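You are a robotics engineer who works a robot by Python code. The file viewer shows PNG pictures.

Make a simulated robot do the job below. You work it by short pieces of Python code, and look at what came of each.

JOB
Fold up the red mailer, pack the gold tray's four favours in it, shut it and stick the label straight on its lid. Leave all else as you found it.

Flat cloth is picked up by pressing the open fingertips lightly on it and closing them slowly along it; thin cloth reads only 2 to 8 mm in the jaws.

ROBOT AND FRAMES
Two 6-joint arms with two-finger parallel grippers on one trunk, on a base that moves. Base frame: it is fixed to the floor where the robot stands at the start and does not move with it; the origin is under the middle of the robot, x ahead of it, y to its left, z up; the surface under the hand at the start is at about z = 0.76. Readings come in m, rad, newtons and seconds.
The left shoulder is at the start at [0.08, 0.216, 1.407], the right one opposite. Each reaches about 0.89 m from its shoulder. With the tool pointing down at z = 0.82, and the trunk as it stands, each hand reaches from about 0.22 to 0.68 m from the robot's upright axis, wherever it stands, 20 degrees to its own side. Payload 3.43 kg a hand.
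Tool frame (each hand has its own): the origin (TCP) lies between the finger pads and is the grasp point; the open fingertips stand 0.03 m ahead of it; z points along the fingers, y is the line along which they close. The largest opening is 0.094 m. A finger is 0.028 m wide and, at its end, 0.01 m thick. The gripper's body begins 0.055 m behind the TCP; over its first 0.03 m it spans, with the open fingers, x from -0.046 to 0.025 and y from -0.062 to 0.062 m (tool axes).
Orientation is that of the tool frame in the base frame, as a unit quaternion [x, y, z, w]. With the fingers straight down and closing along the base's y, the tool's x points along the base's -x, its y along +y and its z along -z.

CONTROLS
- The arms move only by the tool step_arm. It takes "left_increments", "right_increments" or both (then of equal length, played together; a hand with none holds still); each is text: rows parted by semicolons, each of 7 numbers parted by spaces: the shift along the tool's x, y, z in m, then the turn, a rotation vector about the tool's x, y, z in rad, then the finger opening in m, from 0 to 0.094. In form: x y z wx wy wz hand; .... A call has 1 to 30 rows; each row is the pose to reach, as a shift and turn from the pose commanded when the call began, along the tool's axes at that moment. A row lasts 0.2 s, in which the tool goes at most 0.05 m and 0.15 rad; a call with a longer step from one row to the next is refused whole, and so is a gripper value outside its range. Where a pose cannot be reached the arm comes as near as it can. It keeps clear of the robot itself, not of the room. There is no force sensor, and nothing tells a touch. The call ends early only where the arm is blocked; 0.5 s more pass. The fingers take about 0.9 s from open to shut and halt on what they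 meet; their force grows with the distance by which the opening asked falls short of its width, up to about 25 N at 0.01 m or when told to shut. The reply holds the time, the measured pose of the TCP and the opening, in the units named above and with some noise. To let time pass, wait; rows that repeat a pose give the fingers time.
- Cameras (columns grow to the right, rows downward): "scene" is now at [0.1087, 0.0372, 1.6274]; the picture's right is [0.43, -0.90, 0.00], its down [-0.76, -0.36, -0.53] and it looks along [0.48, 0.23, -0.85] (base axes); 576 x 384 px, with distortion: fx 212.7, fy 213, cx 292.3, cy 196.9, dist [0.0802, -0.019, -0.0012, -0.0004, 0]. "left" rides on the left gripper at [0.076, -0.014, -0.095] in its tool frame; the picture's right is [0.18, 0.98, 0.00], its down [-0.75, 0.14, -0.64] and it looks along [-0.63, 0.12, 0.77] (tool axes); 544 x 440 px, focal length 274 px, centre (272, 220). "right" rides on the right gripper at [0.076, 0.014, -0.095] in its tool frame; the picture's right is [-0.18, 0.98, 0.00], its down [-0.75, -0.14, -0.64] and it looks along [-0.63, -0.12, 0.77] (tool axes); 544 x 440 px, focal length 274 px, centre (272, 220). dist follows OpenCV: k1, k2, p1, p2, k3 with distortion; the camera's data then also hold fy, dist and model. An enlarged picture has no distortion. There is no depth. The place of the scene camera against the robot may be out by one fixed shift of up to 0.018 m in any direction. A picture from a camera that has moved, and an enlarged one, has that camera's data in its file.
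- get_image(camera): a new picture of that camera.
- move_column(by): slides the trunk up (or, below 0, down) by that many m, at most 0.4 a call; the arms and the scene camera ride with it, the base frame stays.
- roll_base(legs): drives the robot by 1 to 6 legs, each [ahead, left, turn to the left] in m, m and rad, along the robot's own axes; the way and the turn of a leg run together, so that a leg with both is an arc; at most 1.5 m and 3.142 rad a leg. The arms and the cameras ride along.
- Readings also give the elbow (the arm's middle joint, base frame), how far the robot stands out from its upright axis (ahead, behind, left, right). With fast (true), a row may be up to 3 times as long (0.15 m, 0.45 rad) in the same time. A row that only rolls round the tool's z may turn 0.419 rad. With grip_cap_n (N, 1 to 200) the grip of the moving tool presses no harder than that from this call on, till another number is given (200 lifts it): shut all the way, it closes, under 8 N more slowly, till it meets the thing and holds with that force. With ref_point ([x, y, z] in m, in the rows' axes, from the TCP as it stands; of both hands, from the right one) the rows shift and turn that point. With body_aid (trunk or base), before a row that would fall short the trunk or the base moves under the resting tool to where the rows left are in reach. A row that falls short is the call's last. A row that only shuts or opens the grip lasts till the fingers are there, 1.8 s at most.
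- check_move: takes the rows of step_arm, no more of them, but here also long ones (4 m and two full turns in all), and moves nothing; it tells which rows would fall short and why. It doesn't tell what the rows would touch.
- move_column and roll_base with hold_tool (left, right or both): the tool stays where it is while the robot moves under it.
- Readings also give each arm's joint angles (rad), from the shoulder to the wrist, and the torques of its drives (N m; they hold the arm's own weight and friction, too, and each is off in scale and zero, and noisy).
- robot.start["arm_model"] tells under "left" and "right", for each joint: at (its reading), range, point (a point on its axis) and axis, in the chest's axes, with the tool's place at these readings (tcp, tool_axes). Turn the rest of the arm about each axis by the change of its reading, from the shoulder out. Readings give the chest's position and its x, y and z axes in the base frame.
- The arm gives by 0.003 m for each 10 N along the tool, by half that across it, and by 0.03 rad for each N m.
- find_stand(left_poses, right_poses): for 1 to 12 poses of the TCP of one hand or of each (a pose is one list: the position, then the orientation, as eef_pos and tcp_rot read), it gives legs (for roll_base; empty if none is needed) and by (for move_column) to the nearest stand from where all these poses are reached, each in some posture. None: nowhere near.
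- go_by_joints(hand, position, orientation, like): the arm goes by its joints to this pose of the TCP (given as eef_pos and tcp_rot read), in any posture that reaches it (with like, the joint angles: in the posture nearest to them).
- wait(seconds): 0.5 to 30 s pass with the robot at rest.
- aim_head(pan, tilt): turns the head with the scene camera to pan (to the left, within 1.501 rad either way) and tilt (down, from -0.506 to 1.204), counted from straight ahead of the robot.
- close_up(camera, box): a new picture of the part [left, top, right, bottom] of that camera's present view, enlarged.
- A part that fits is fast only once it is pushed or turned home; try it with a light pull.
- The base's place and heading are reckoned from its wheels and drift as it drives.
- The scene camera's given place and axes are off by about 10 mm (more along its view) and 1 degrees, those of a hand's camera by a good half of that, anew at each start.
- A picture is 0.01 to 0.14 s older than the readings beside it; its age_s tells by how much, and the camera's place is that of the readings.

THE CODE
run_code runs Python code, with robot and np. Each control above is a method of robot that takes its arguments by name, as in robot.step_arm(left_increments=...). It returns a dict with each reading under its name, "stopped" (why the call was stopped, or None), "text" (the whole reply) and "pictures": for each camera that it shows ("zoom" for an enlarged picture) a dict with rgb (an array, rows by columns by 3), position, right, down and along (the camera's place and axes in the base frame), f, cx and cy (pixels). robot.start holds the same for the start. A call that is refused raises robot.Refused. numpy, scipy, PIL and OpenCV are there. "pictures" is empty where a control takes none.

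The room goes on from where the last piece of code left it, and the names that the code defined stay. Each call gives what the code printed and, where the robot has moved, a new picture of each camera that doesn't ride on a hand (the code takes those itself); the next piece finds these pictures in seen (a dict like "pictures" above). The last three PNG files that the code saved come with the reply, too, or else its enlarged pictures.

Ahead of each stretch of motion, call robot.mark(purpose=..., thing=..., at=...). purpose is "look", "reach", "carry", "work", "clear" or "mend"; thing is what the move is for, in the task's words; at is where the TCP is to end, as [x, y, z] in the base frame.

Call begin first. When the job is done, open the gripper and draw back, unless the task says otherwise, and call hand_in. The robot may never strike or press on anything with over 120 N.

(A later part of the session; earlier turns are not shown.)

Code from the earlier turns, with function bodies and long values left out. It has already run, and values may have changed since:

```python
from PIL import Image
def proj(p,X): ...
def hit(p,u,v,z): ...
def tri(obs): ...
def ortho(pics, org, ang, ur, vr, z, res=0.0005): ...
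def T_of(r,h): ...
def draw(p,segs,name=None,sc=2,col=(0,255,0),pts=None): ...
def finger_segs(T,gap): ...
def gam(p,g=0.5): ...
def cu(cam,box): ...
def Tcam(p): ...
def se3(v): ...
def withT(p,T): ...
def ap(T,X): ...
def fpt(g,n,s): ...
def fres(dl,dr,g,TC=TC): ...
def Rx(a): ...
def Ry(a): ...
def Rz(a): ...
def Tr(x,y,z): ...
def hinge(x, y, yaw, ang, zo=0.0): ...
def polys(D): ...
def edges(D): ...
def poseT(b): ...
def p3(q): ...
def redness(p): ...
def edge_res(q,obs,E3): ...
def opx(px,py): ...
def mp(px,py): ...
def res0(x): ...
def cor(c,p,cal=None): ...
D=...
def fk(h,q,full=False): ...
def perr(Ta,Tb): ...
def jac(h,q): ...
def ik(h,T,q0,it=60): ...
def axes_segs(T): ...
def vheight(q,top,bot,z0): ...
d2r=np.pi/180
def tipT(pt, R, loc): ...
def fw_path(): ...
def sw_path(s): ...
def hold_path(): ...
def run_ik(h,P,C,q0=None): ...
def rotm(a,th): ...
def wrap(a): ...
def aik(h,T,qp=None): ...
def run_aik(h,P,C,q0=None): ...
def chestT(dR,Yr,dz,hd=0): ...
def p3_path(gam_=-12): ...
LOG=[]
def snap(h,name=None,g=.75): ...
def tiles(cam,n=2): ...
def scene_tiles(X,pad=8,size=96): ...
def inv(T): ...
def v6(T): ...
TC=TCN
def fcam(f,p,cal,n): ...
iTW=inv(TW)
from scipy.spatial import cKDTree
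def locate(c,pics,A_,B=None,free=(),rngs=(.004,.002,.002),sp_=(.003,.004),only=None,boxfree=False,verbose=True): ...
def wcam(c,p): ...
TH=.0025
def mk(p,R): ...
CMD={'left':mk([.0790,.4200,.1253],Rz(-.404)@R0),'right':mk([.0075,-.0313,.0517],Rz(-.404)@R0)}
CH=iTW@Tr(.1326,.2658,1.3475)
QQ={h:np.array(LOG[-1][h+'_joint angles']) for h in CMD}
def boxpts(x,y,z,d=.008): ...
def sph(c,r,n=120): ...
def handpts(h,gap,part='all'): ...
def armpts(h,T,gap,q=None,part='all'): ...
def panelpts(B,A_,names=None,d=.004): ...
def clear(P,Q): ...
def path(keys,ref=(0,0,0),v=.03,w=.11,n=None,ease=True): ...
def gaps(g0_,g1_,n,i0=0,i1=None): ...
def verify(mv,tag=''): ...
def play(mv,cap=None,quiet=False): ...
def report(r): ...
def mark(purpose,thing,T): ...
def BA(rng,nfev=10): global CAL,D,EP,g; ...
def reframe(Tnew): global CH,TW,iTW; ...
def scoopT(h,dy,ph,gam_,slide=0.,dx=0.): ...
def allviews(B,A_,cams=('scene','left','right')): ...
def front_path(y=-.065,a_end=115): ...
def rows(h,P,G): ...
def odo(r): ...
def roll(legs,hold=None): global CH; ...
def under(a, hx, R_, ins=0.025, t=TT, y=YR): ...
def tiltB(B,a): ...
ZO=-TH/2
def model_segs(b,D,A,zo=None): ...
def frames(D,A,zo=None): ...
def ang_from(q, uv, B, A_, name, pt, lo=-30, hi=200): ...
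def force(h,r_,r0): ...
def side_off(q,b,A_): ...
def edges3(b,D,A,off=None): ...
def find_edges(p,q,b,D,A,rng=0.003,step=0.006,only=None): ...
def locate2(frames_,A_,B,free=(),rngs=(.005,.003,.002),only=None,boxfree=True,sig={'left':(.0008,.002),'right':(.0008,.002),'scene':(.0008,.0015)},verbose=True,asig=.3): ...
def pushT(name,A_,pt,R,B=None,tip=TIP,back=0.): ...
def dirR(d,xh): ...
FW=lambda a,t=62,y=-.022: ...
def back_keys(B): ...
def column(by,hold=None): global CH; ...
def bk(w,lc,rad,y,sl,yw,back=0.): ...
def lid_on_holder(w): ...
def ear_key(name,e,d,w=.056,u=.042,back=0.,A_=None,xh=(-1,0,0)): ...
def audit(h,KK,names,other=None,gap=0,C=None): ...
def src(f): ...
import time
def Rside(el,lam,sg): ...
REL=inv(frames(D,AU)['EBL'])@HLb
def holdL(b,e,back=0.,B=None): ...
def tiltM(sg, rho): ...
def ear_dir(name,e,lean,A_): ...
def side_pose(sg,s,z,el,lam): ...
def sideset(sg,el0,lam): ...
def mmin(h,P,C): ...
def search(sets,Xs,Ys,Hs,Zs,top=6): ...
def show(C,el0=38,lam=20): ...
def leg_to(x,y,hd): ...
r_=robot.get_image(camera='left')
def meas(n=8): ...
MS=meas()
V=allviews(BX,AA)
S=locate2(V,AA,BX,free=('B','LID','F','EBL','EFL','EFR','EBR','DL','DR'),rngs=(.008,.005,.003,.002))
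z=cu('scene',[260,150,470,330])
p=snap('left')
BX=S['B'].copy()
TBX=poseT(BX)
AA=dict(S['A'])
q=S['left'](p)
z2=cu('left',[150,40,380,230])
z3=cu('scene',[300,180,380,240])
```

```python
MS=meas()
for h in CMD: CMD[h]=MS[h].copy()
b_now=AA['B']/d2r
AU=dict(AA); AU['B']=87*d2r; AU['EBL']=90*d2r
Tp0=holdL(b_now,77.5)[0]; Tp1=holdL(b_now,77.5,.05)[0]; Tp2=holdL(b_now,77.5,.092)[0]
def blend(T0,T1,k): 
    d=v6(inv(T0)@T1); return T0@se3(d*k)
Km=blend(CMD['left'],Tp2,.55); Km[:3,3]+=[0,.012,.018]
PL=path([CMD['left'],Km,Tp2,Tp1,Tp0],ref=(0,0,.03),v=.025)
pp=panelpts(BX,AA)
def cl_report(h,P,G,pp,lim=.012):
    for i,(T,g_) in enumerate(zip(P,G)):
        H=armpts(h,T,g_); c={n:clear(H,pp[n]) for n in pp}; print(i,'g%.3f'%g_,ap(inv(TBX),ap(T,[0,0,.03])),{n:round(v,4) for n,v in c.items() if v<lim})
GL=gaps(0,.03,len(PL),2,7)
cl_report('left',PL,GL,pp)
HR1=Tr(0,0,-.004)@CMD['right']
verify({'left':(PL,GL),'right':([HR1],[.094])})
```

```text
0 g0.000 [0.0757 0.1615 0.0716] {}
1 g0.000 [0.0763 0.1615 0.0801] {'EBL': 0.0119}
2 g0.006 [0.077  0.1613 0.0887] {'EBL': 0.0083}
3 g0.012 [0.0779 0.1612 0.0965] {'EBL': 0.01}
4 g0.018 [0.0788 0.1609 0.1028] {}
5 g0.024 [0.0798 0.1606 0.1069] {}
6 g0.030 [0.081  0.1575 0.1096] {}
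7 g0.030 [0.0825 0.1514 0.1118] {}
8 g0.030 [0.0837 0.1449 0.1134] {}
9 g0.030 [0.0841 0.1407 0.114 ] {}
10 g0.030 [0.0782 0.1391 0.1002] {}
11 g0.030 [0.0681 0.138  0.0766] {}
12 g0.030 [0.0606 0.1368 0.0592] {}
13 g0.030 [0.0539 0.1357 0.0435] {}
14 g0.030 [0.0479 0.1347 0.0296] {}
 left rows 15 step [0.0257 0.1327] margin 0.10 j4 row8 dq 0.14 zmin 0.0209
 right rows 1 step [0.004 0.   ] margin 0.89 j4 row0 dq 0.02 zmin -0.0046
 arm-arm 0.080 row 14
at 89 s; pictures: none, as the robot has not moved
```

```python
mark('reach','back-left ear of the mailer',Tp0)
GL2=GL[:-2]+[.022,.014,0.]
r=play({'left':(PL+[Tp0],GL2),'right':([HR1],[.094])})
V=allviews(BX,AA,cams=('scene','left'))
S=locate2(V,AA,BX,free=('B','LID','F','DL'),rngs=(.004,.003,.002),only=[n for n in polys(D) if n!='EBL'])
print(perr(CMD['left'],S['left_tool']))
z=cu('scene',[260,150,470,330]); draw(S['scene'](z),model_segs(S['B'],D,S['A']),'a.png')
p=snap('left'); draw(S['left'](gam(p,.7)),model_segs(S['B'],D,S['A']),'b.png')
```

```text
t 93.4 trunk [-0.745, 0.095]
  left cmd [0.0095 0.1324 0.0571] err mm [-0.  -1.9  0.3] rot [0.    0.    0.003] gap 0.0066 tq [-0.36, 16.46, 0.37, 6.15, 0.01, -0.91, 0.02]
  right cmd [-0.0742 -0.0208  0.0285] err mm [ 1.5 -1.7  3.8] rot [-0.002 -0.003 -0.003] gap 0.0938 tq [0.07, 3.35, 0.21, 6.37, -0.46, 0.1, -0.08]
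n [429, 48] med 0.25 B [-0.05   -0.0053  0.      0.0165] B 50.0(0.2) LID -11.2(0.4) F 83.9(0.1) DL 2.4(16.2) noise 0.0014
[ 0.0019  0.0008 -0.0001 -0.001   0.003   0.0028]
at 93 s; pictures: scene, a.png, b.png
```

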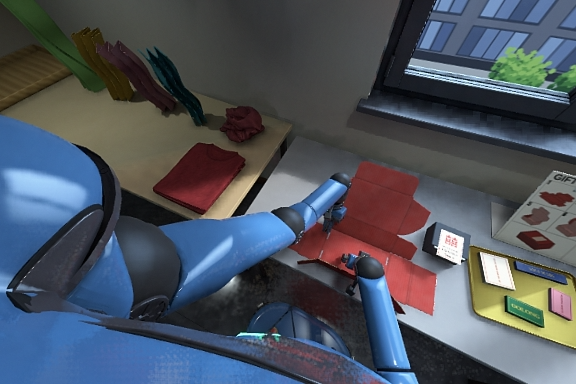

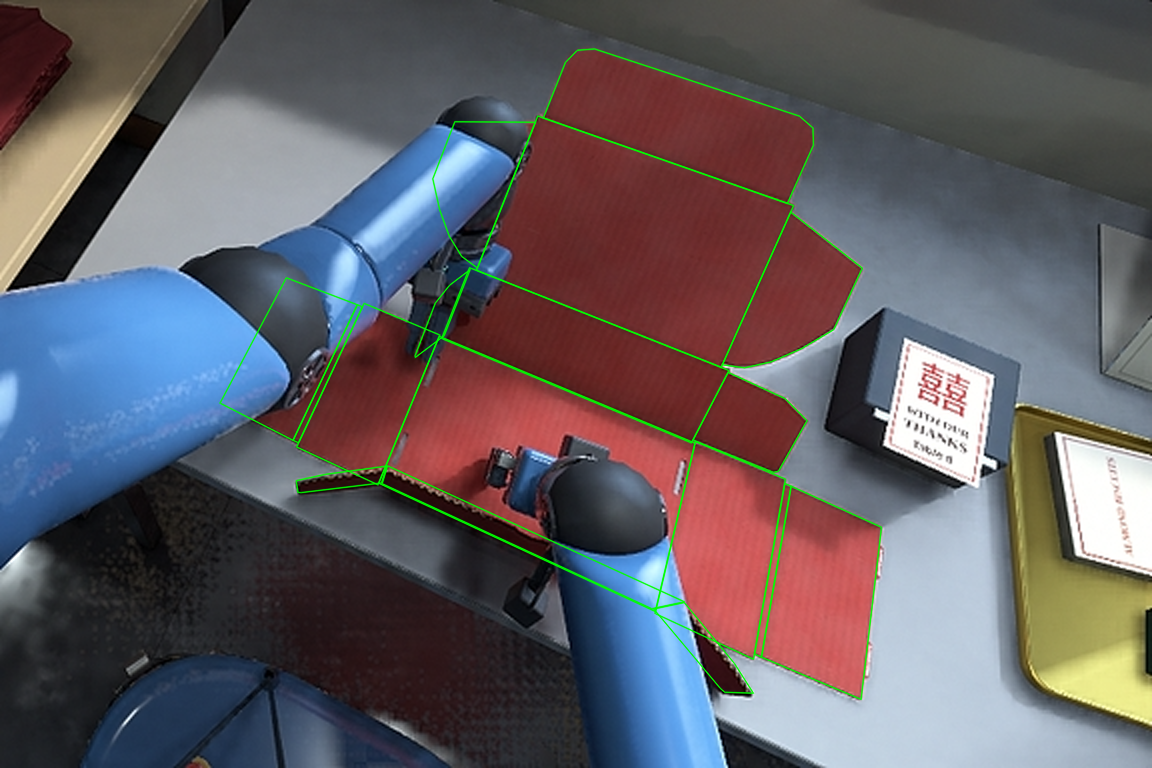

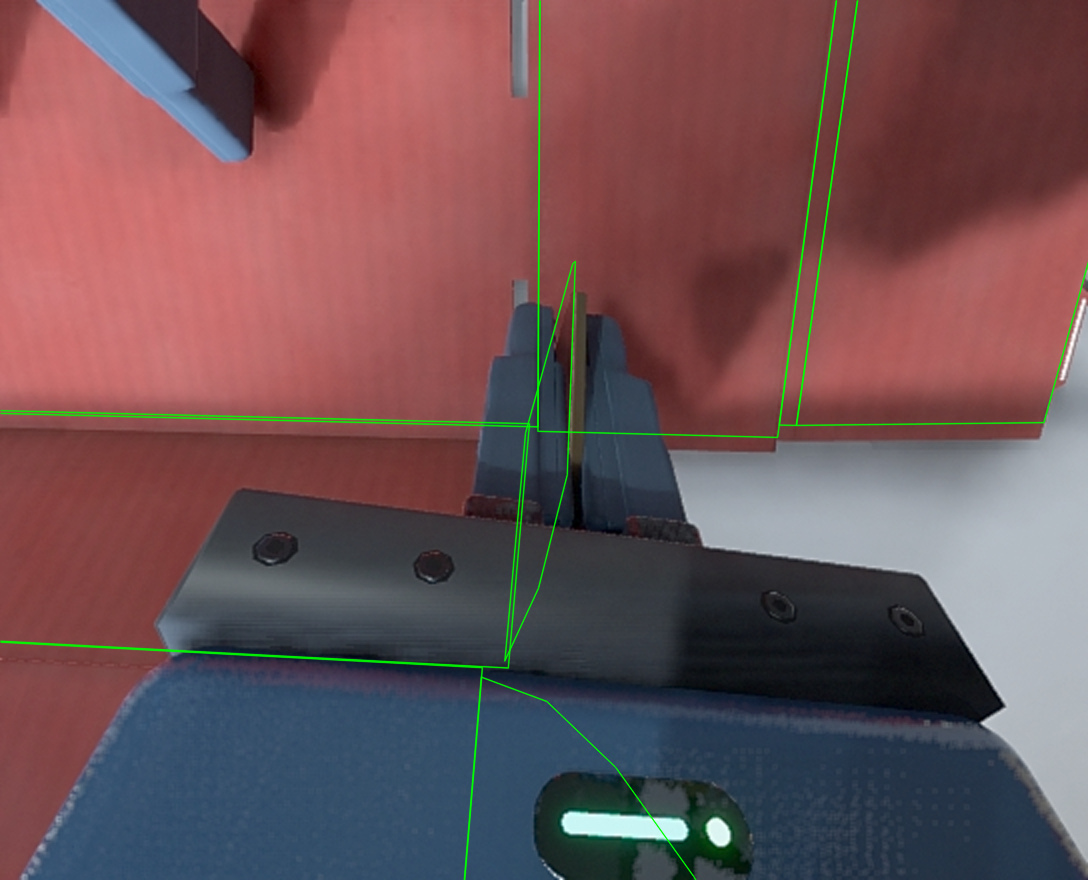

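```python
print(LOG[-1]['text'][:400])
z=cu('left',[220,125,360,275])
MS=meas(); print(perr(CMD['left'],MS['left']),perr(CMD['right'],MS['right']))
q=wcam('left',z)
fs=[]
for t in(1,-1):
    for g_ in (.0025,):
        fs.append(ap(MS['left'],np.array([[.014,t*g_/2,-.055],[.014,t*g_/2,.03],[.014,t*(g_/2+.01),.03],[.014,t*(g_/2+.01),.012]])))
im=draw(gam(q,.6),model_segs(BX,D,AA)+fs,'a.png')
Image.fromarray(gam(z,.55)['rgb']).resize((z['rgb'].shape[1]*2,z['rgb'].shape[0]*2),Image.BICUBIC).save('b.png')
```

```text
time_s: 93.4
left_eef_pos: [0.5298, 0.4286, 0.821]
left_tcp_rot: [-0.111, 0.973, -0.092, -0.182]
left_finger_gap: 0.0066
left_joint angles: [-0.239, 0.59, 0.0, 0.7, 0.161, -1.669, 0.04]
left_joint torques: [-0.36, 16.46, 0.37, 6.15, 0.01, -0.91, 0.02]
left_elbow: [0.3087, 0.4272, 1.1311]
right_eef_pos: [0.5145, 0.2555, 0.7959]
right_tcp_rot: [-0.241, 0.951, 0.047, 0.187]
right_finger_gap: 0.0938
r
[ 0.0023  0.0002  0.0016 -0.0009  0.0026  0.0032] [ 0.0027 -0.0025  0.0031 -0.0011  0.0008 -0.0018]
at 93 s; pictures: a.png, b.png
```

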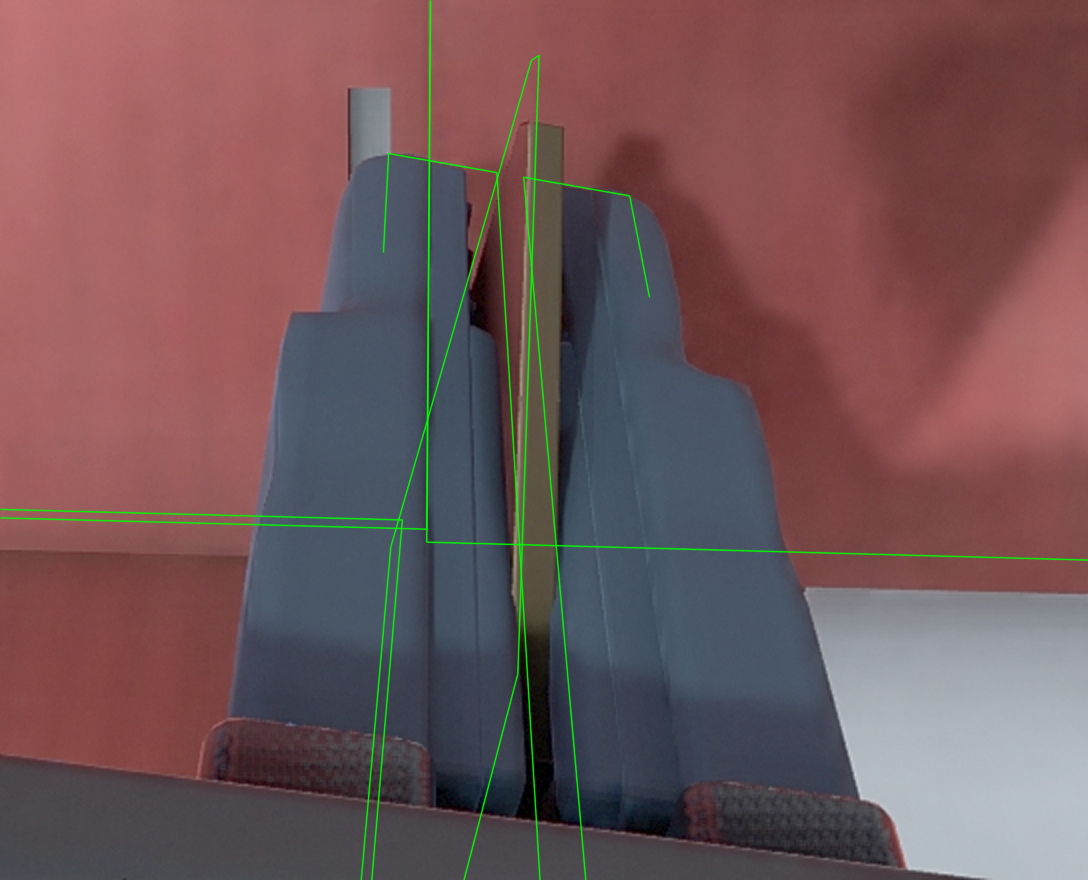

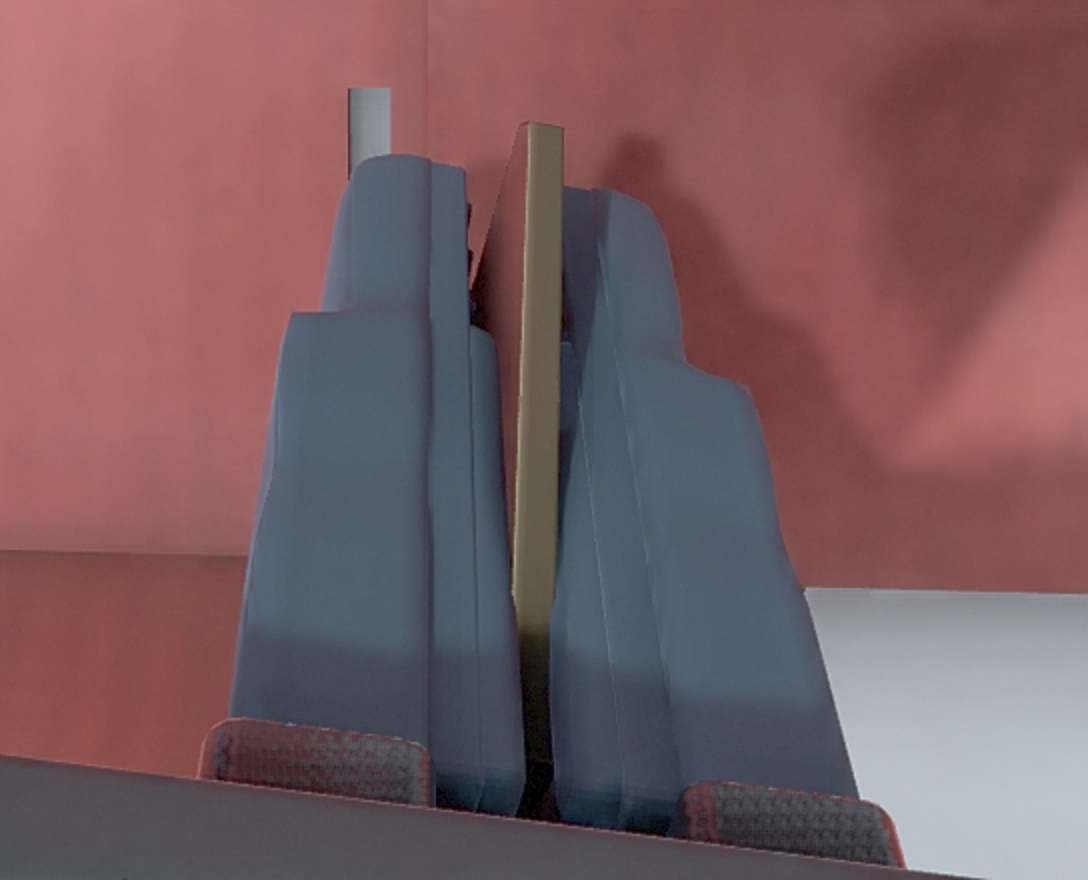

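```python
SIGL={'left':(.003,.003),'right':(.003,.003),'scene':(.001,.0015)}
V=allviews(BX,AA,cams=('left',))
S1=locate2(V,AA,BX,rngs=(.008,.004,.002),only=['base','OL','IL','F','EFL'],boxfree=False,sig=SIGL)
print(perr(CMD['left'],S1['left_tool']))
z=cu('left',[120,0,544,300]); draw(S1['left'](gam(z,.6)),model_segs(BX,D,AA),'a.png')
relL=inv(TBX@frames(D,AA)['EBL'])@S1['left_tool']; print(relL, perr(REL,relL))
```

```text
n [112] med 0.29 B [-0.048  -0.0051  0.      0.0157]  noise 0.0039
[-0.0015  0.001   0.0002 -0.0029  0.003   0.0022]
[[ 0.9569 -0.0001 -0.2903  0.0569]
 [ 0.2903  0.0042  0.9569 -0.0301]
 [ 0.0011 -1.      0.004  -0.002 ]
 [ 0.      0.      0.      1.    ]] [ 0.0015  0.0008 -0.0007  0.0042  0.0001 -0.0022]
at 93 s; pictures: a.png
```

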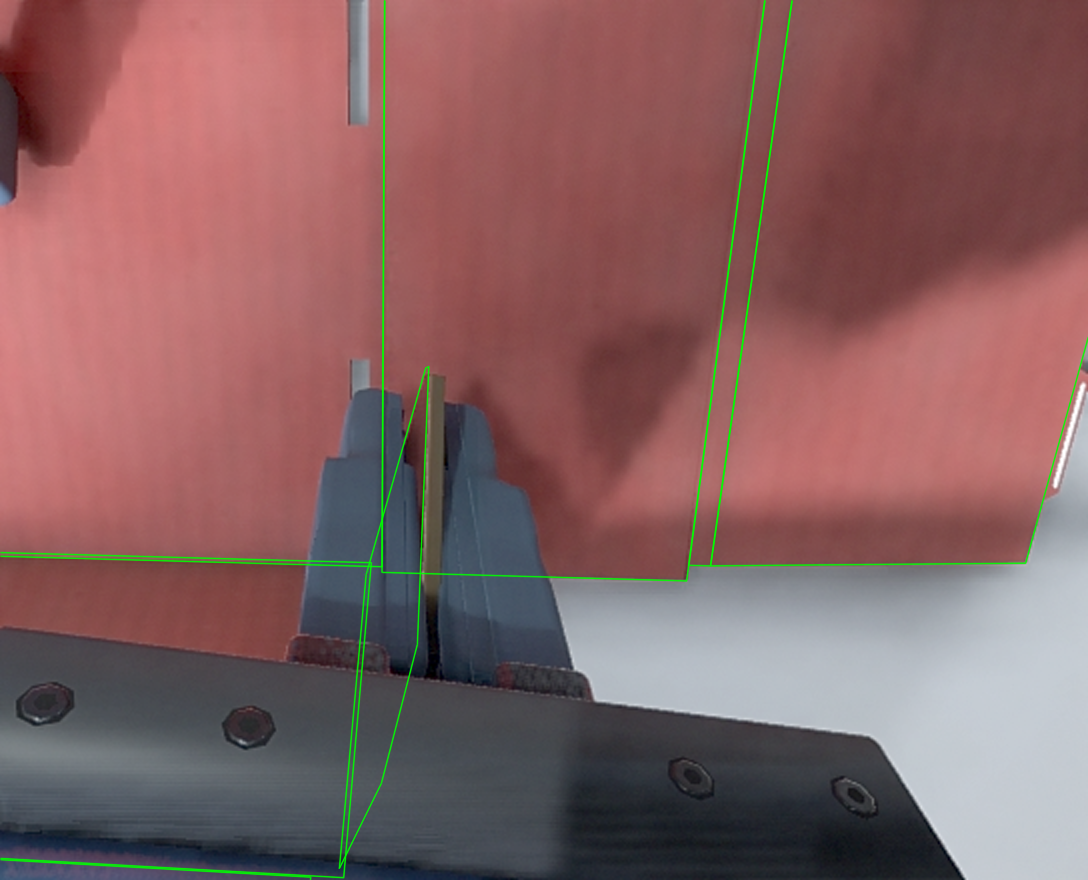

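```python
TBL=Tr(.0015,-.001,0)@TBX; F0=TBL@frames(D,AA)['EBL']; relc=inv(F0)@CMD['left']
def armL(b,e):
    A_=dict(AA); A_['B']=b*d2r; A_['EBL']=e*d2r; return TBL@frames(D,A_)['EBL']@relc,A_
KK=[armL(b_now+(87.5-b_now)*k,77.5+12.5*k) for k in np.linspace(0,1,7)]
audit('left',KK,['F','EFL','LID','DL','B','TK'],other=armpts('right',CMD['right'],.094,QQ['right']),gap=.0066)
T=KK[-1][0]; print(ap(inv(TBX),ap(T,np.array([[.014,0,.03],[-.014,0,.03]]))))
PL=path([k for k,a in KK],ref=(0,0,0),v=.015,w=.085)
PL+= [Tr(.0005,0,-.005)@T,Tr(.0012,0,-.0105)@T]
verify({'left':(PL,[0]*len(PL))})
mark('work','back wall of the mailer, pulled upright by its ear',T)
r=play({'left':(PL,[0]*len(PL))})
AA=KK[-1][1]
V=allviews(BX,AA)
S=locate2(V,AA,BX,free=('B','LID','F','DR','EBR','EFR','TK'),rngs=(.008,.004,.002),only=[n for n in polys(D) if n!='EBL'],sig=SIGL)
for h in CMD: print(h,perr(CMD[h],S[h+'_tool']))
z=cu('scene',[260,150,470,330]); draw(S['scene'](z),model_segs(S['B'],D,S['A']),'a.png')
p=snap('left'); draw(S['left'](gam(p,.7)),model_segs(S['B'],D,S['A']),'b.png')
```

```text
m0.34 body {} fing {} z0.023 arms 0.090
m0.34 body {} fing {} z0.021 arms 0.086
m0.38 body {} fing {} z0.018 arms 0.081
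m0.45 body {} fing {} z0.016 arms 0.070
m0.54 body {} fing {} z0.012 arms 0.058
m0.64 body {} fing {} z0.005 arms 0.047
m0.75 body {'F': 0.013, 'EFL': 0.019} fing {} z-0.001 arms 0.038
[[ 0.0215  0.1244 -0.0014]
 [ 0.0486  0.1244  0.0056]]
 left rows 13 step [0.0055 0.0718] margin 0.33 j4 row0 dq 0.11 zmin -0.0119
 arm-arm 0.037 row 12
t 96.2 trunk [-0.745, 0.095]
  left cmd [-0.0212  0.1197  0.0206] err mm [-2.3  0.2 11.4] rot [ 0.     0.013 -0.002] gap 0.0066 tq [-3.27, 5.46, 0.24, 1.87, 1.36, 1.18, 0.05]
  right cmd [-0.0742 -0.0208  0.0285] err mm [ 1.5 -1.5  3.8] rot [-0.    -0.01   0.003] gap 0.0938 tq [-0.36, 2.76, 0.04, 6.5, 0.65, -0.24, 0.09]
n [607, 56, 13] med 0.18 B [-0.05   -0.0047  0.      0.022 ] B 85.9(0.1) LID -10.3(0.2) F 84.8(0.2) DR 0.6(0.2) EBR -1.3(0.2) EFR -29.6(0.2) TK -0.8(0.2) noise 0.0046
left [-0.0052  0.0018  0.0115 -0.0014  0.0149 -0.0044]
right [ 0.001  -0.0008  0.0052 -0.0003 -0.0097  0.0025]
at 96 s; pictures: scene, a.png, b.png
```

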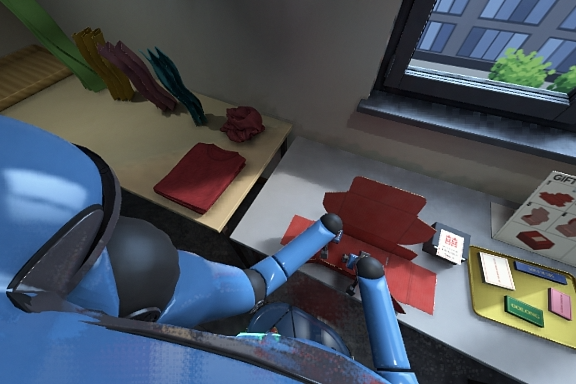

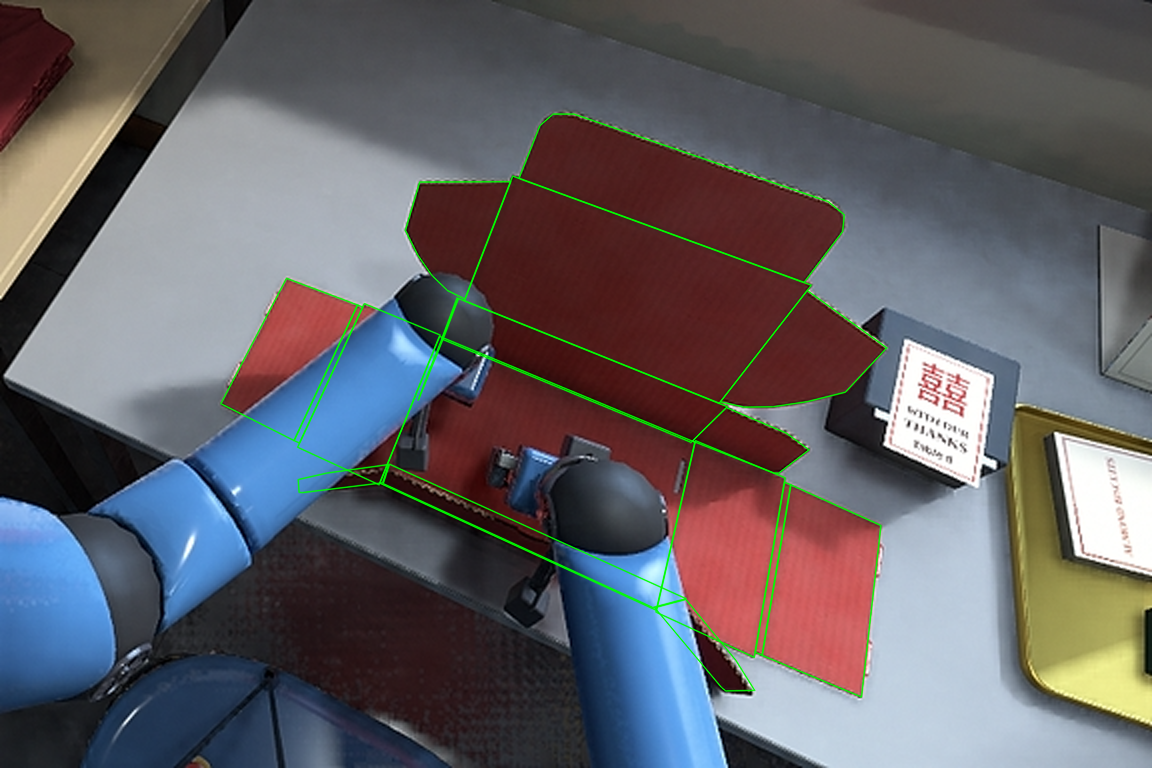

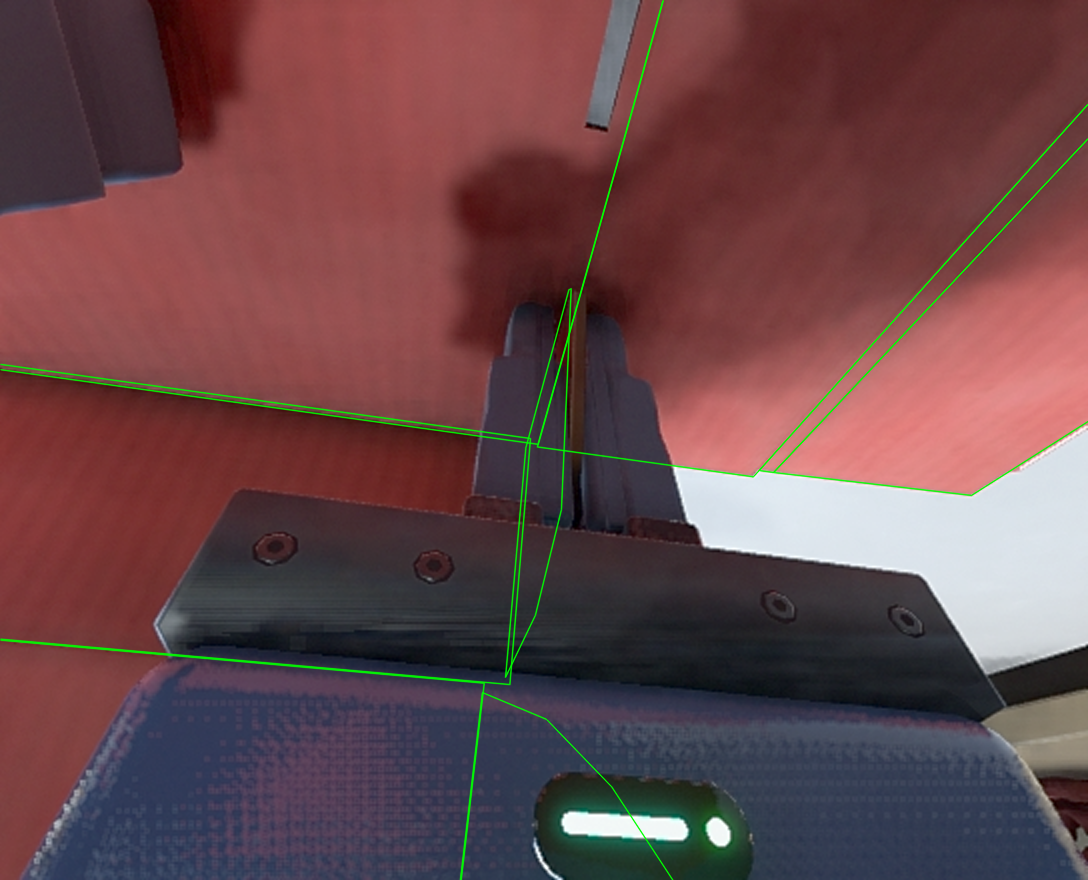

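```python
BX=S['B'].copy(); TBX=poseT(BX); AA=dict(S['A']); AA['EBL']=90*d2r
q=S['scene'](z)
LAB=np.array([hit(q,u/2,v/2,.069) for u,v in [(904,339),(994,374),(977,488),(884,449)]]); print(LAB)
STD=np.array([hit(q,u/2,v/2,.068) for u,v in [(885,308),(1019,361)]]); print(STD)
def quadpts(Q,n=30):
    a=np.linspace(0,1,n)[:,None,None]; b=np.linspace(0,1,n)[None,:,None]
    return (Q[0]*(1-a)*(1-b)+Q[1]*a*(1-b)+Q[2]*a*b+Q[3]*(1-a)*b).reshape(-1,3)
OBS={'label':quadpts(LAB),'stand':boxpts((.100,.215),(-.36,-.235),(0,.07),.006)}
def audit2(h,KK,names,gap=0,lim=.015,B=None,other=None):
    Q,M=run_aik(h,[k for k,a in KK],CH,QQ[h])
    for i,((T,A_),q_,m_) in enumerate(zip(KK,Q,M)):
        g_=gap[i] if np.ndim(gap) else gap
        pp=panelpts(BX if B is None else B,A_,names); pp.update(OBS)
        hb=armpts(h,T,g_,q_,part='b'); hf=armpts(h,T,g_,part='f')
        cb={n:clear(hb,pp[n]) for n in pp}; cf={n:clear(hf,pp[n]) for n in pp}
        print(i,'m%.2f'%m_.min(),ap(inv(TBX),ap(T,[0,0,.03])).round(3),'body',{n:round(v,3) for n,v in cb.items() if v<lim+.005},'fing',{n:round(v,3) for n,v in cf.items() if v<lim},'z%.3f'%min(hb[:,2].min(),hf[:,2].min()),'' if other is None else 'arms %.3f'%clear(other,np.vstack([hb,hf])))
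res=[]
pp=panelpts(BX,AA,['DR','LID']); pp.update(OBS)
for ly in (25,30,35,40):
    for lx in (-12,-6,0,6):
        for u in (.04,.05):
            d=(np.sin(lx*d2r),np.sin(ly*d2r),-np.cos(ly*d2r))
            T,A_=ear_key('EBR',-1,d,w=.06,u=u,back=.007); H=armpts('right',T,0)
            res.append([min(clear(H,pp['DR']),clear(H,pp['label']),clear(H,pp['stand'])),ly,lx,u,clear(H,pp['DR']),clear(H,pp['label']),aik('right',inv(CH)@T)[1].min()])
res.sort(reverse=True); print(np.array(res[:12]))
```

```text
[[ 0.1838 -0.2635  0.069 ]
 [ 0.1837 -0.3406  0.069 ]
 [ 0.0663 -0.3349  0.069 ]
 [ 0.0665 -0.2601  0.069 ]]
[[ 0.2103 -0.2441  0.068 ]
 [ 0.2084 -0.3608  0.068 ]]
[[  0.0101  40.       6.       0.05     0.0142   0.0101   0.5072]
 [  0.0093  40.       0.       0.05     0.0141   0.0093   0.486 ]
 [  0.0081  35.       6.       0.04     0.0122   0.0081   0.5396]
 [  0.0069  35.       6.       0.05     0.0069   0.0177   0.5072]
 [  0.0069  35.       0.       0.05     0.0069   0.0168   0.4702]
 [  0.0068  35.     -12.       0.05     0.0068   0.0103  -0.0988]
 [  0.0068  35.       0.       0.04     0.0122   0.0068   0.5091]
 [  0.0068  35.      -6.       0.05     0.0068   0.0139   0.4776]
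 [  0.0063  40.      -6.       0.05     0.0142   0.0066  -0.0231]
 [  0.0052  30.       6.       0.04     0.0052   0.0152   0.5417]
 [  0.0051  30.       0.       0.04     0.0051   0.0141   0.4994]
 [  0.0044  30.      -6.       0.04     0.0044   0.011    0.4939]]
at 96 s; pictures: none, as the robot has not moved
```

```python
res=[]; tl={k:cKDTree(v) for k,v in pp.items()}
for ly in (20,25,30,35,40):
    for lx in (-6,0,6):
        for u in (.04,.05):
            for ps in (-60,-30,0,30,60,90):
                d=(np.sin(lx*d2r),np.sin(ly*d2r),-np.cos(ly*d2r)); xh=(-np.cos(ps*d2r),-np.sin(ps*d2r),0)
                T,A_=ear_key('EBR',-1,d,w=.062,u=u,back=.007,xh=xh); H=armpts('right',T,0); c={k:t.query(H)[0].min() for k,t in tl.items()}
                res.append([min(c['DR']+.008,c['label'],c['stand']),ly,lx,u,ps,c['DR'],c['label'],aik('right',inv(CH)@T)[1].min()])
res.sort(reverse=True); print(np.array(res[:14]))
```

```text
[[  0.0257  30.       6.       0.05   -60.       0.0177   0.0273   0.5183]
 [  0.0251  30.       0.       0.05   -60.       0.0196   0.0257   0.4761]
 [  0.0246  25.       0.       0.05   -60.       0.0166   0.03     0.4715]
 [  0.0243  25.       0.       0.04   -60.       0.0163   0.0252   0.5068]
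 [  0.0224  35.       6.       0.05   -60.       0.0226   0.0224   0.5169]
 [  0.0224  35.       6.       0.05    90.       0.0216   0.0224   0.5053]
 [  0.0219  30.       6.       0.04   -60.       0.0187   0.0219   0.5507]
 [  0.0213  35.      -6.       0.05    90.       0.0168   0.0213   0.4445]
 [  0.0213  35.       0.       0.05    90.       0.0195   0.0213   0.4577]
 [  0.0204  20.       0.       0.04   -60.       0.0124   0.031    0.5041]
 [  0.0203  30.       6.       0.04    90.       0.0123   0.0259   0.5385]
 [  0.0202  35.       0.       0.05   -60.       0.0224   0.0202   0.4862]
 [  0.0198  30.       6.       0.05    90.       0.0118   0.0331   0.5068]
 [  0.0198  25.       6.       0.04   -60.       0.0118   0.0274   0.5534]]
at 96 s; pictures: none, as the robot has not moved
```

```python
def dvec(lx,ly): 
    d=np.array([np.tan(lx*d2r),np.tan(ly*d2r),-1.]); return d/np.linalg.norm(d)
def xps(ps): return (-np.cos(ps*d2r),-np.sin(ps*d2r),0)
def tipP(p,lx,ly,ps=0): return TBX@tipT(p,dirR(dvec(lx,ly),xps(ps)),[0,0,.03])
spec=[(-1,.008,3,28,-55,.062,.05),(20,0,0,28,-52,.06,.05),(45,0,-2,25,-42,.058,.048),(70,0,2,21,-30,.056,.046),(95,0,8,17,-18,.056,.044),(120,0,13,12,-8,.056,.042),(143,0,16,8,-3,.056,.04),(163,0,18,5,0,.056,.04)]
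KE=[ear_key('EBR',e,dvec(lx,ly),w=w_,u=u,back=bk_,xh=xps(ps)) for e,bk_,lx,ly,ps,w_,u in spec]
Ts=KE[0][0]
Kap=[CMD['right'],tipP([-.015,-.03,.03],18,2,-3),tipP([.005,-.11,.085],12,14,-22),tipP([.045,-.195,.098],6,25,-45),Tr(-.004,-.004,0)@Ts@Tr(0,0,-.04),Ts]
PA=path(Kap,ref=(0,0,.03),v=.034)
GA=gaps(.094,0,len(PA),1,7)
oth=armpts('left',CMD['left'],.0066,QQ['left'])
A0=KE[0][1]
audit2('right',[(T,A0) for T in PA],['F','B','EFR','EBR','DR','LID'],gap=GA,other=oth)
print()
audit2('right',KE,['F','B','EFR','EBR','DR','LID'],other=oth)
```

```text
0 m0.81 [-0.014 -0.02   0.014] body {} fing {} z0.008 arms 0.038
1 m0.74 [-0.015 -0.028  0.028] body {} fing {} z0.021 arms 0.052
2 m0.67 [-0.014 -0.039  0.041] body {} fing {} z0.033 arms 0.071
3 m0.62 [-0.012 -0.054  0.054] body {} fing {} z0.046 arms 0.093
4 m0.56 [-0.007 -0.072  0.067] body {} fing {} z0.059 arms 0.114
5 m0.51 [-0.001 -0.091  0.078] body {} fing {} z0.071 arms 0.137
6 m0.45 [ 0.005 -0.11   0.085] body {} fing {} z0.081 arms 0.158
7 m0.39 [ 0.011 -0.131  0.09 ] body {} fing {} z0.086 arms 0.178
8 m0.34 [ 0.019 -0.154  0.094] body {} fing {} z0.089 arms 0.200
9 m0.29 [ 0.028 -0.174  0.096] body {} fing {} z0.091 arms 0.221
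10 m0.26 [ 0.039 -0.19   0.098] body {} fing {} z0.091 arms 0.237
11 m0.26 [ 0.057 -0.2    0.096] body {} fing {} z0.089 arms 0.248
12 m0.30 [ 0.087 -0.208  0.088] body {'DR': 0.019} fing {} z0.081 arms 0.262
13 m0.36 [ 0.106 -0.212  0.077] body {} fing {} z0.069 arms 0.269
14 m0.42 [ 0.11  -0.204  0.062] body {} fing {'EBR': 0.006} z0.054 arms 0.262
15 m0.49 [ 0.112 -0.189  0.042] body {'DR': 0.016} fing {'EBR': 0.002} z0.034 arms 0.248

0 m0.49 [ 0.112 -0.189  0.042] body {'DR': 0.016} fing {'EBR': 0.002} z0.034 arms 0.248
1 m0.40 [ 0.082 -0.185  0.045] body {'DR': 0.002} fing {'EBR': 0.001} z0.036 arms 0.241
2 m0.35 [ 0.055 -0.176  0.043] body {'DR': 0.007} fing {'EBR': 0.002} z0.036 arms 0.229
3 m0.40 [ 0.041 -0.158  0.042] body {'DR': 0.012} fing {'EBR': 0.002} z0.037 arms 0.211
4 m0.50 [ 0.036 -0.133  0.042] body {} fing {'EBR': 0.001} z0.039 arms 0.187
5 m0.62 [ 0.023 -0.105  0.038] body {} fing {'EBR': 0.002} z0.033 arms 0.153
6 m0.70 [ 0.036 -0.088  0.035] body {} fing {'EBR': 0.001} z0.030 arms 0.131
7 m0.74 [ 0.052 -0.077  0.034] body {} fing {'EBR': 0.001} z0.029 arms 0.116
at 96 s; pictures: none, as the robot has not moved
```

```python
HP0={h:handpts(h,0) for h in CMD}
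def opt_sweep(h,name,es,grid,A_,obst,w=.06,u=.046,back0=.008,start=None,need={}):
    trees={k:cKDTree(v) for k,v in obst.items()}; H=HP0[h]; shaft=H[(H[:,2]<.011)]
    cost=[];Ts=[]
    for i,e in enumerate(es):
        A2=dict(A_); A2[name]=e*d2r; et=cKDTree(panelpts(BX,A2,[name],d=.003)[name]); c=[];t=[]
        for lx,ly,ps in grid:
            T,_=ear_key(name,e,dvec(lx,ly),w=w if np.isscalar(w) else w[i],u=u,back=0,A_=A_,xh=xps(ps)); t.append(T)
            m=aik(h,inv(CH)@T)[1].min(); v=max(0,.25-m)*30
            v+=max(0,.0045-et.query(ap(T,shaft),distance_upper_bound=.01)[0].min())*1500
            if v<8:
                Hw=ap(T,H)
                for k,tr in trees.items(): v+=max(0,need.get(k,.012)-tr.query(Hw,distance_upper_bound=.04)[0].min())*400
            else: v+=10
            c.append(v)
        cost.append(np.array(c)); Ts.append(t)
    g=np.array(grid,float); dd=(((g[:,None]-g[None])/[12,12,20])**2).sum(2)*.5
    J=cost[0]+(0 if start is None else (((g-start)/[25,25,50])**2).sum(1)); bp=[]
    for c in cost[1:]:
        M=J[:,None]+dd; bp.append(M.argmin(0)); J=M.min(0)+c
    k=[J.argmin()]
    for b_ in bp[::-1]: k.append(b_[k[-1]])
    k=k[::-1]; print([(e,grid[j],round(cost[i][j],1)) for i,(e,j) in enumerate(zip(es,k))]); return [grid[j] for j in k]
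t0=time.time()
ob=panelpts(BX,AA,['DR','LID','B']); ob.update(OBS)
grid=[(lx,ly,ps) for lx in(-8,-4,0,5,10,15,20) for ly in(5,12,19,25,30,35) for ps in(-75,-60,-45,-30,-15,0)]
es=[-1,12,25,45,70,95,120,143,163]
sel=opt_sweep('right','EBR',es,grid,AA,ob,w=.06,u=.048,start=(5,20,-30),need={'label':.02,'stand':.02,'DR':.009,'B':.006}); print(time.time()-t0)
```

```text
[(-1, (-8, 25, -45), np.float64(2.7)), (12, (-4, 35, -30), np.float64(1.6)), (25, (-4, 35, -30), np.float64(0.0)), (45, (-4, 35, -30), np.float64(0.0)), (70, (-4, 35, -30), np.float64(0.0)), (95, (-4, 35, -30), np.float64(0.0)), (120, (0, 35, -30), np.float64(0.0)), (143, (5, 35, -30), np.float64(0.0)), (163, (10, 35, -30), np.float64(0.0))]
14.384001016616821
at 96 s; pictures: none, as the robot has not moved
```

```python
spec=[(-1,.007,-6,28,-47,.06,.05),(12,0,-5,32,-37,.06,.049),(25,0,-4,34,-31,.06,.048),(45,0,-3,33,-28,.059,.047),(70,0,-1,30,-25,.058,.046),(95,0,2,27,-22,.057,.045),(120,0,6,24,-18,.056,.044),(143,0,10,21,-14,.056,.042),(163,0,14,19,-10,.056,.04)]
KE=[ear_key('EBR',e,dvec(lx,ly),w=w_,u=u,back=bk_,xh=xps(ps)) for e,bk_,lx,ly,ps,w_,u in spec]
Ts=KE[0][0]
Kap=[CMD['right'],tipP([-.015,-.03,.03],18,2,-3),tipP([.005,-.11,.085],10,14,-22),tipP([.05,-.2,.096],2,25,-42),Tr(-.002,-.004,0)@Ts@Tr(0,0,-.042),Ts]
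PA=path(Kap,ref=(0,0,.03),v=.034)
GA=gaps(.094,0,len(PA),1,7)
audit2('right',[(T,A0) for T in PA[9:]],['F','B','EFR','EBR','DR','LID'],gap=GA[9:],other=oth,lim=.02)
print()
audit2('right',KE,['F','B','EFR','EBR','DR','LID'],other=oth,lim=.02)
PS=path([k for k,a in KE],ref=(0,0,.03),v=.016)
verify({'right':(PA+PS,GA+[0]*len(PS))})
```

```text
0 m0.25 [ 0.032 -0.182  0.095] body {} fing {} z0.089 arms 0.230
1 m0.22 [ 0.045 -0.198  0.096] body {} fing {} z0.089 arms 0.248
2 m0.22 [ 0.067 -0.204  0.094] body {'DR': 0.024} fing {} z0.087 arms 0.258
3 m0.26 [ 0.099 -0.207  0.087] body {'DR': 0.014} fing {} z0.079 arms 0.272
4 m0.32 [ 0.112 -0.209  0.078] body {} fing {} z0.070 arms 0.278
5 m0.38 [ 0.112 -0.2    0.062] body {'DR': 0.025} fing {'EBR': 0.008} z0.054 arms 0.269
6 m0.46 [ 0.11  -0.185  0.042] body {'DR': 0.019} fing {'EBR': 0.004} z0.033 arms 0.254

0 m0.46 [ 0.11  -0.185  0.042] body {'DR': 0.019} fing {'EBR': 0.004} z0.033 arms 0.254
1 m0.40 [ 0.09  -0.183  0.044] body {'DR': 0.002} fing {'EBR': 0.002} z0.035 arms 0.252
2 m0.37 [ 0.075 -0.182  0.043] body {'DR': 0.011} fing {'EBR': 0.002} z0.034 arms 0.250
3 m0.34 [ 0.055 -0.176  0.041] body {'DR': 0.014} fing {'EBR': 0.001} z0.032 arms 0.243
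4 m0.35 [ 0.04  -0.157  0.041] body {'DR': 0.017} fing {'EBR': 0.002} z0.034 arms 0.223
5 m0.40 [ 0.034 -0.132  0.042] body {'DR': 0.018} fing {'EBR': 0.002} z0.035 arms 0.198
6 m0.48 [ 0.023 -0.104  0.042] body {} fing {'EBR': 0.0} z0.037 arms 0.169
7 m0.58 [ 0.034 -0.085  0.038] body {} fing {'EBR': 0.002} z0.033 arms 0.146
8 m0.68 [ 0.051 -0.075  0.034] body {} fing {'B': 0.018, 'EBR': 0.002} z0.028 arms 0.132
 right rows 32 step [0.0341 0.1076] margin 0.22 j4 row11 dq 0.27 zmin 0.0079
 arm-arm 0.038 row 0
at 96 s; pictures: none, as the robot has not moved
```

```python
spec[0]=(-1,.007,-7,29,-43,.061,.051); spec[1]=(12,0,-5,34,-32,.061,.05); spec[2]=(25,0,-4,35,-30,.06,.049)
KE=[ear_key('EBR',e,dvec(lx,ly),w=w_,u=u,back=bk_,xh=xps(ps)) for e,bk_,lx,ly,ps,w_,u in spec]
audit2('right',KE[:3],['DR','EBR'],lim=.025)
Ts=KE[0][0]; Kap[-2]=Tr(-.002,-.004,0)@Ts@Tr(0,0,-.042); Kap[-1]=Ts
PA=path(Kap,ref=(0,0,.03),v=.034); GA=gaps(.094,0,len(PA),1,7)
PS=path([k for k,a in KE],ref=(0,0,.03),v=.016)
KB_=[KE[-1][0]]+[ear_key('EBR',e,dvec(lx,ly),w=.057,u=u,back=bk_,xh=xps(ps))[0] for e,bk_,lx,ly,ps,u in [(135,0,12,19,-8,.046),(105,0,11,18,-6,.052),(76,.003,11,16,-4,.06)]]
PB=path(KB_,ref=(0,0,.03),v=.022)
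mark('reach','back-right ear of the mailer',Ts)
r=play({'right':(PA,GA)})
if not r['stopped']:
    mark('work','back-right ear of the mailer, folded in',KE[-1][0])
    r=play({'right':(PS+PB,[0]*len(PS+PB))})
AA['EBR']=84*d2r
V=allviews(BX,AA)
S=locate2(V,AA,BX,free=('B','LID','F','DR','EFR'),rngs=(.006,.003,.002),only=[n for n in polys(D) if n not in('EBL','EBR')],sig=SIGL)
for h in CMD: print(h,perr(CMD[h],S[h+'_tool']))
z=cu('scene',[260,150,470,330]); draw(S['scene'](z),model_segs(S['B'],D,S['A']),'a.png')
p=snap('right'); draw(S['right'](gam(p,.7)),model_segs(S['B'],D,S['A']),'b.png')
```

```text
0 m0.46 [ 0.11  -0.185  0.043] body {'DR': 0.019, 'label': 0.024} fing {'EBR': 0.005} z0.034 
1 m0.39 [ 0.09  -0.184  0.045] body {'DR': 0.004, 'label': 0.022} fing {'EBR': 0.002} z0.036 
2 m0.36 [ 0.074 -0.182  0.044] body {'DR': 0.011} fing {'EBR': 0.002} z0.035 
t 100.4 trunk [-0.745, 0.095]
  left cmd [-0.0212  0.1197  0.0206] err mm [-0.8 -0.8 10.4] rot [ 0.003  0.015 -0.006] gap 0.0066 tq [-2.32, 5.37, 0.22, 1.83, 1.22, 1.33, 0.07]
  right cmd [ 0.068  -0.2019  0.069 ] err mm [ 1.4 -2.7  0.4] rot [-0.002 -0.003 -0.005] gap 0.0003 tq [-0.35, 16.69, 0.46, 9.04, 0.56, -0.2, 0.03]
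t 105.5 trunk [-0.745, 0.095]
  left cmd [-0.0212  0.1197  0.0206] err mm [-1.1 -1.1 11.4] rot [ 0.001  0.011 -0.01 ] gap 0.0066 tq [-1.67, 5.58, 0.25, 1.18, 0.91, 1.09, 0.22]
  right cmd [-0.0089 -0.1651  0.0877] err mm [ 2.8 -3.8  0.7] rot [-0.002 -0.002 -0.001] gap 0.0003 tq [0.34, 8.43, 0.17, 10.82, 0.3, 0.07, -0.02]
n [512, 31, 112] med 0.24 B [-0.0502 -0.0062  0.      0.0143] B 86.0(0.2) LID -7.4(0.3) F 82.8(0.1) DR -1.8(0.7) EFR -28.6(0.1) noise 0.003
left [-0.0003 -0.0002  0.0114  0.0003  0.0132 -0.0148]
right [-0.0014 -0.0016  0.0013  0.0011 -0.0051 -0.001 ]
at 105 s; pictures: scene, a.png, b.png
```

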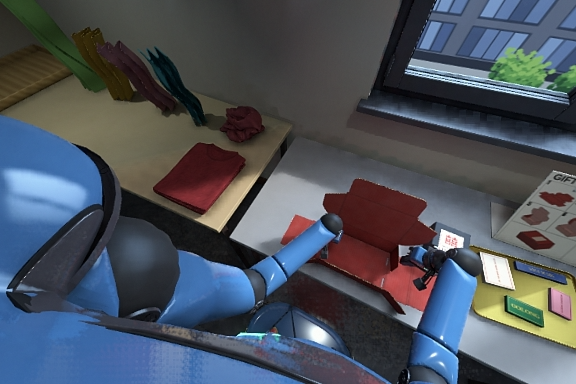

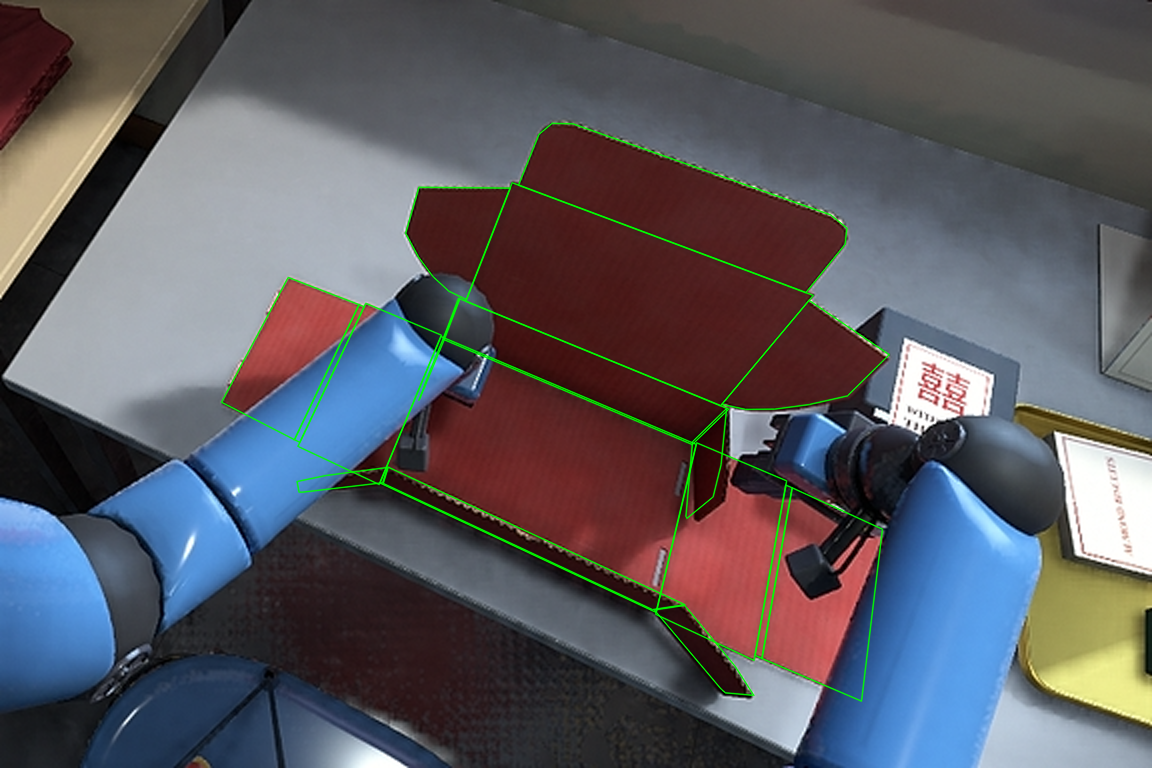

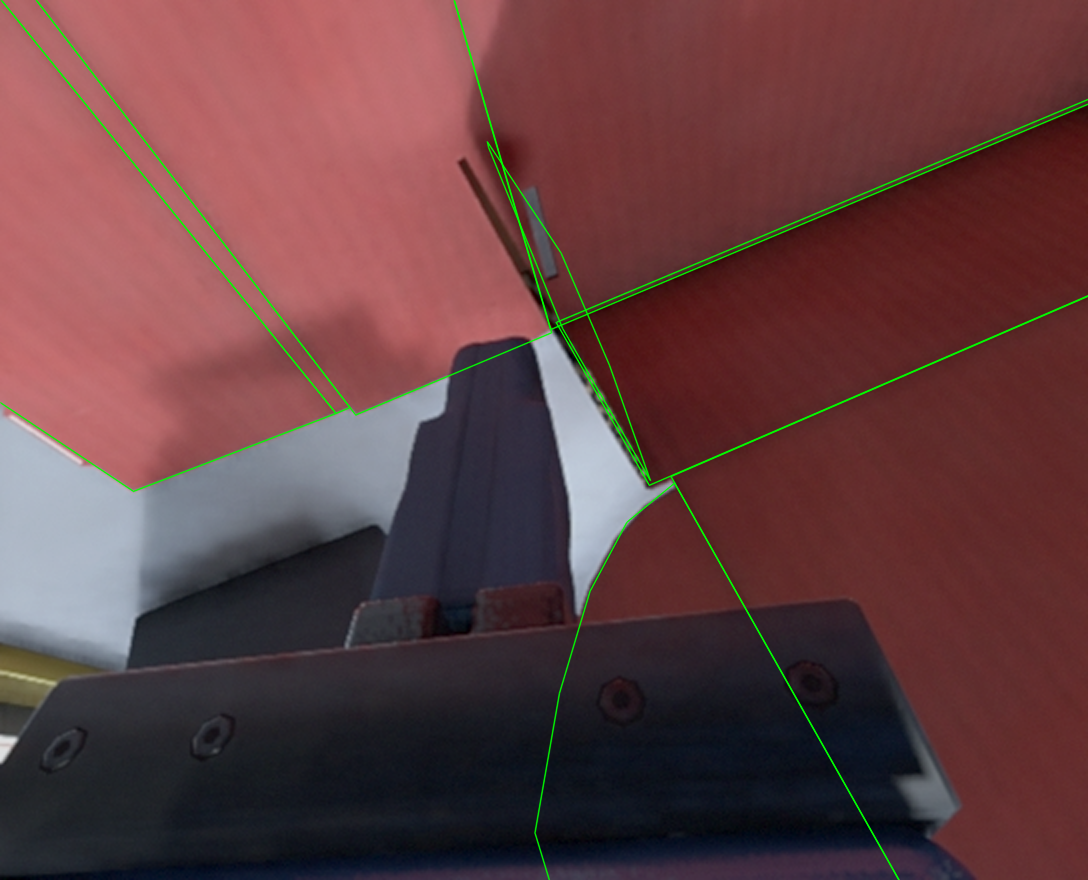

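```python
BX=S['B'].copy(); TBX=poseT(BX); AA=dict(S['A'])
q=S['right'](p)
for e in (76,78,80):
    A_=dict(AA); A_['EBR']=e*d2r; Fp=TBX@frames(D,A_,ZO)['EBR']; print(e,(proj(q,ap(Fp,np.array([[.0774,.005,-TH/2]])))*2).round(0).tolist())
AA['EBR']=78.5*d2r
ob=panelpts(BX,AA,['F','EBR','DR','LID'])
grid=[(lx,ly,ps) for lx in(-14,-7,0,7,14,21) for ly in(-8,0,7,14,21,28) for ps in(-30,0,30)]
es=[-29,-5,20,45,70,95,120,143,165]
sel=opt_sweep('right','EFR',es,grid,AA,ob,w=[.056,.056,.056,.056,.054,.051,.052,.056,.056],u=.016,start=(11,16,-4),need={'F':.008,'EBR':.01})
```

```text
76 [[448.0, 163.0]]
78 [[456.0, 158.0]]
80 [[465.0, 152.0]]
[(-29, (21, -8, 0), np.float64(0.0)), (-5, (21, 0, 0), np.float64(0.0)), (20, (21, 7, 0), np.float64(0.0)), (45, (21, 14, 0), np.float64(0.0)), (70, (21, 21, 0), np.float64(0.0)), (95, (14, 28, 0), np.float64(0.0)), (120, (7, 28, 0), np.float64(0.0)), (143, (0, 28, 0), np.float64(0.0)), (165, (0, 28, 0), np.float64(0.0))]
at 105 s; pictures: none, as the robot has not moved
```

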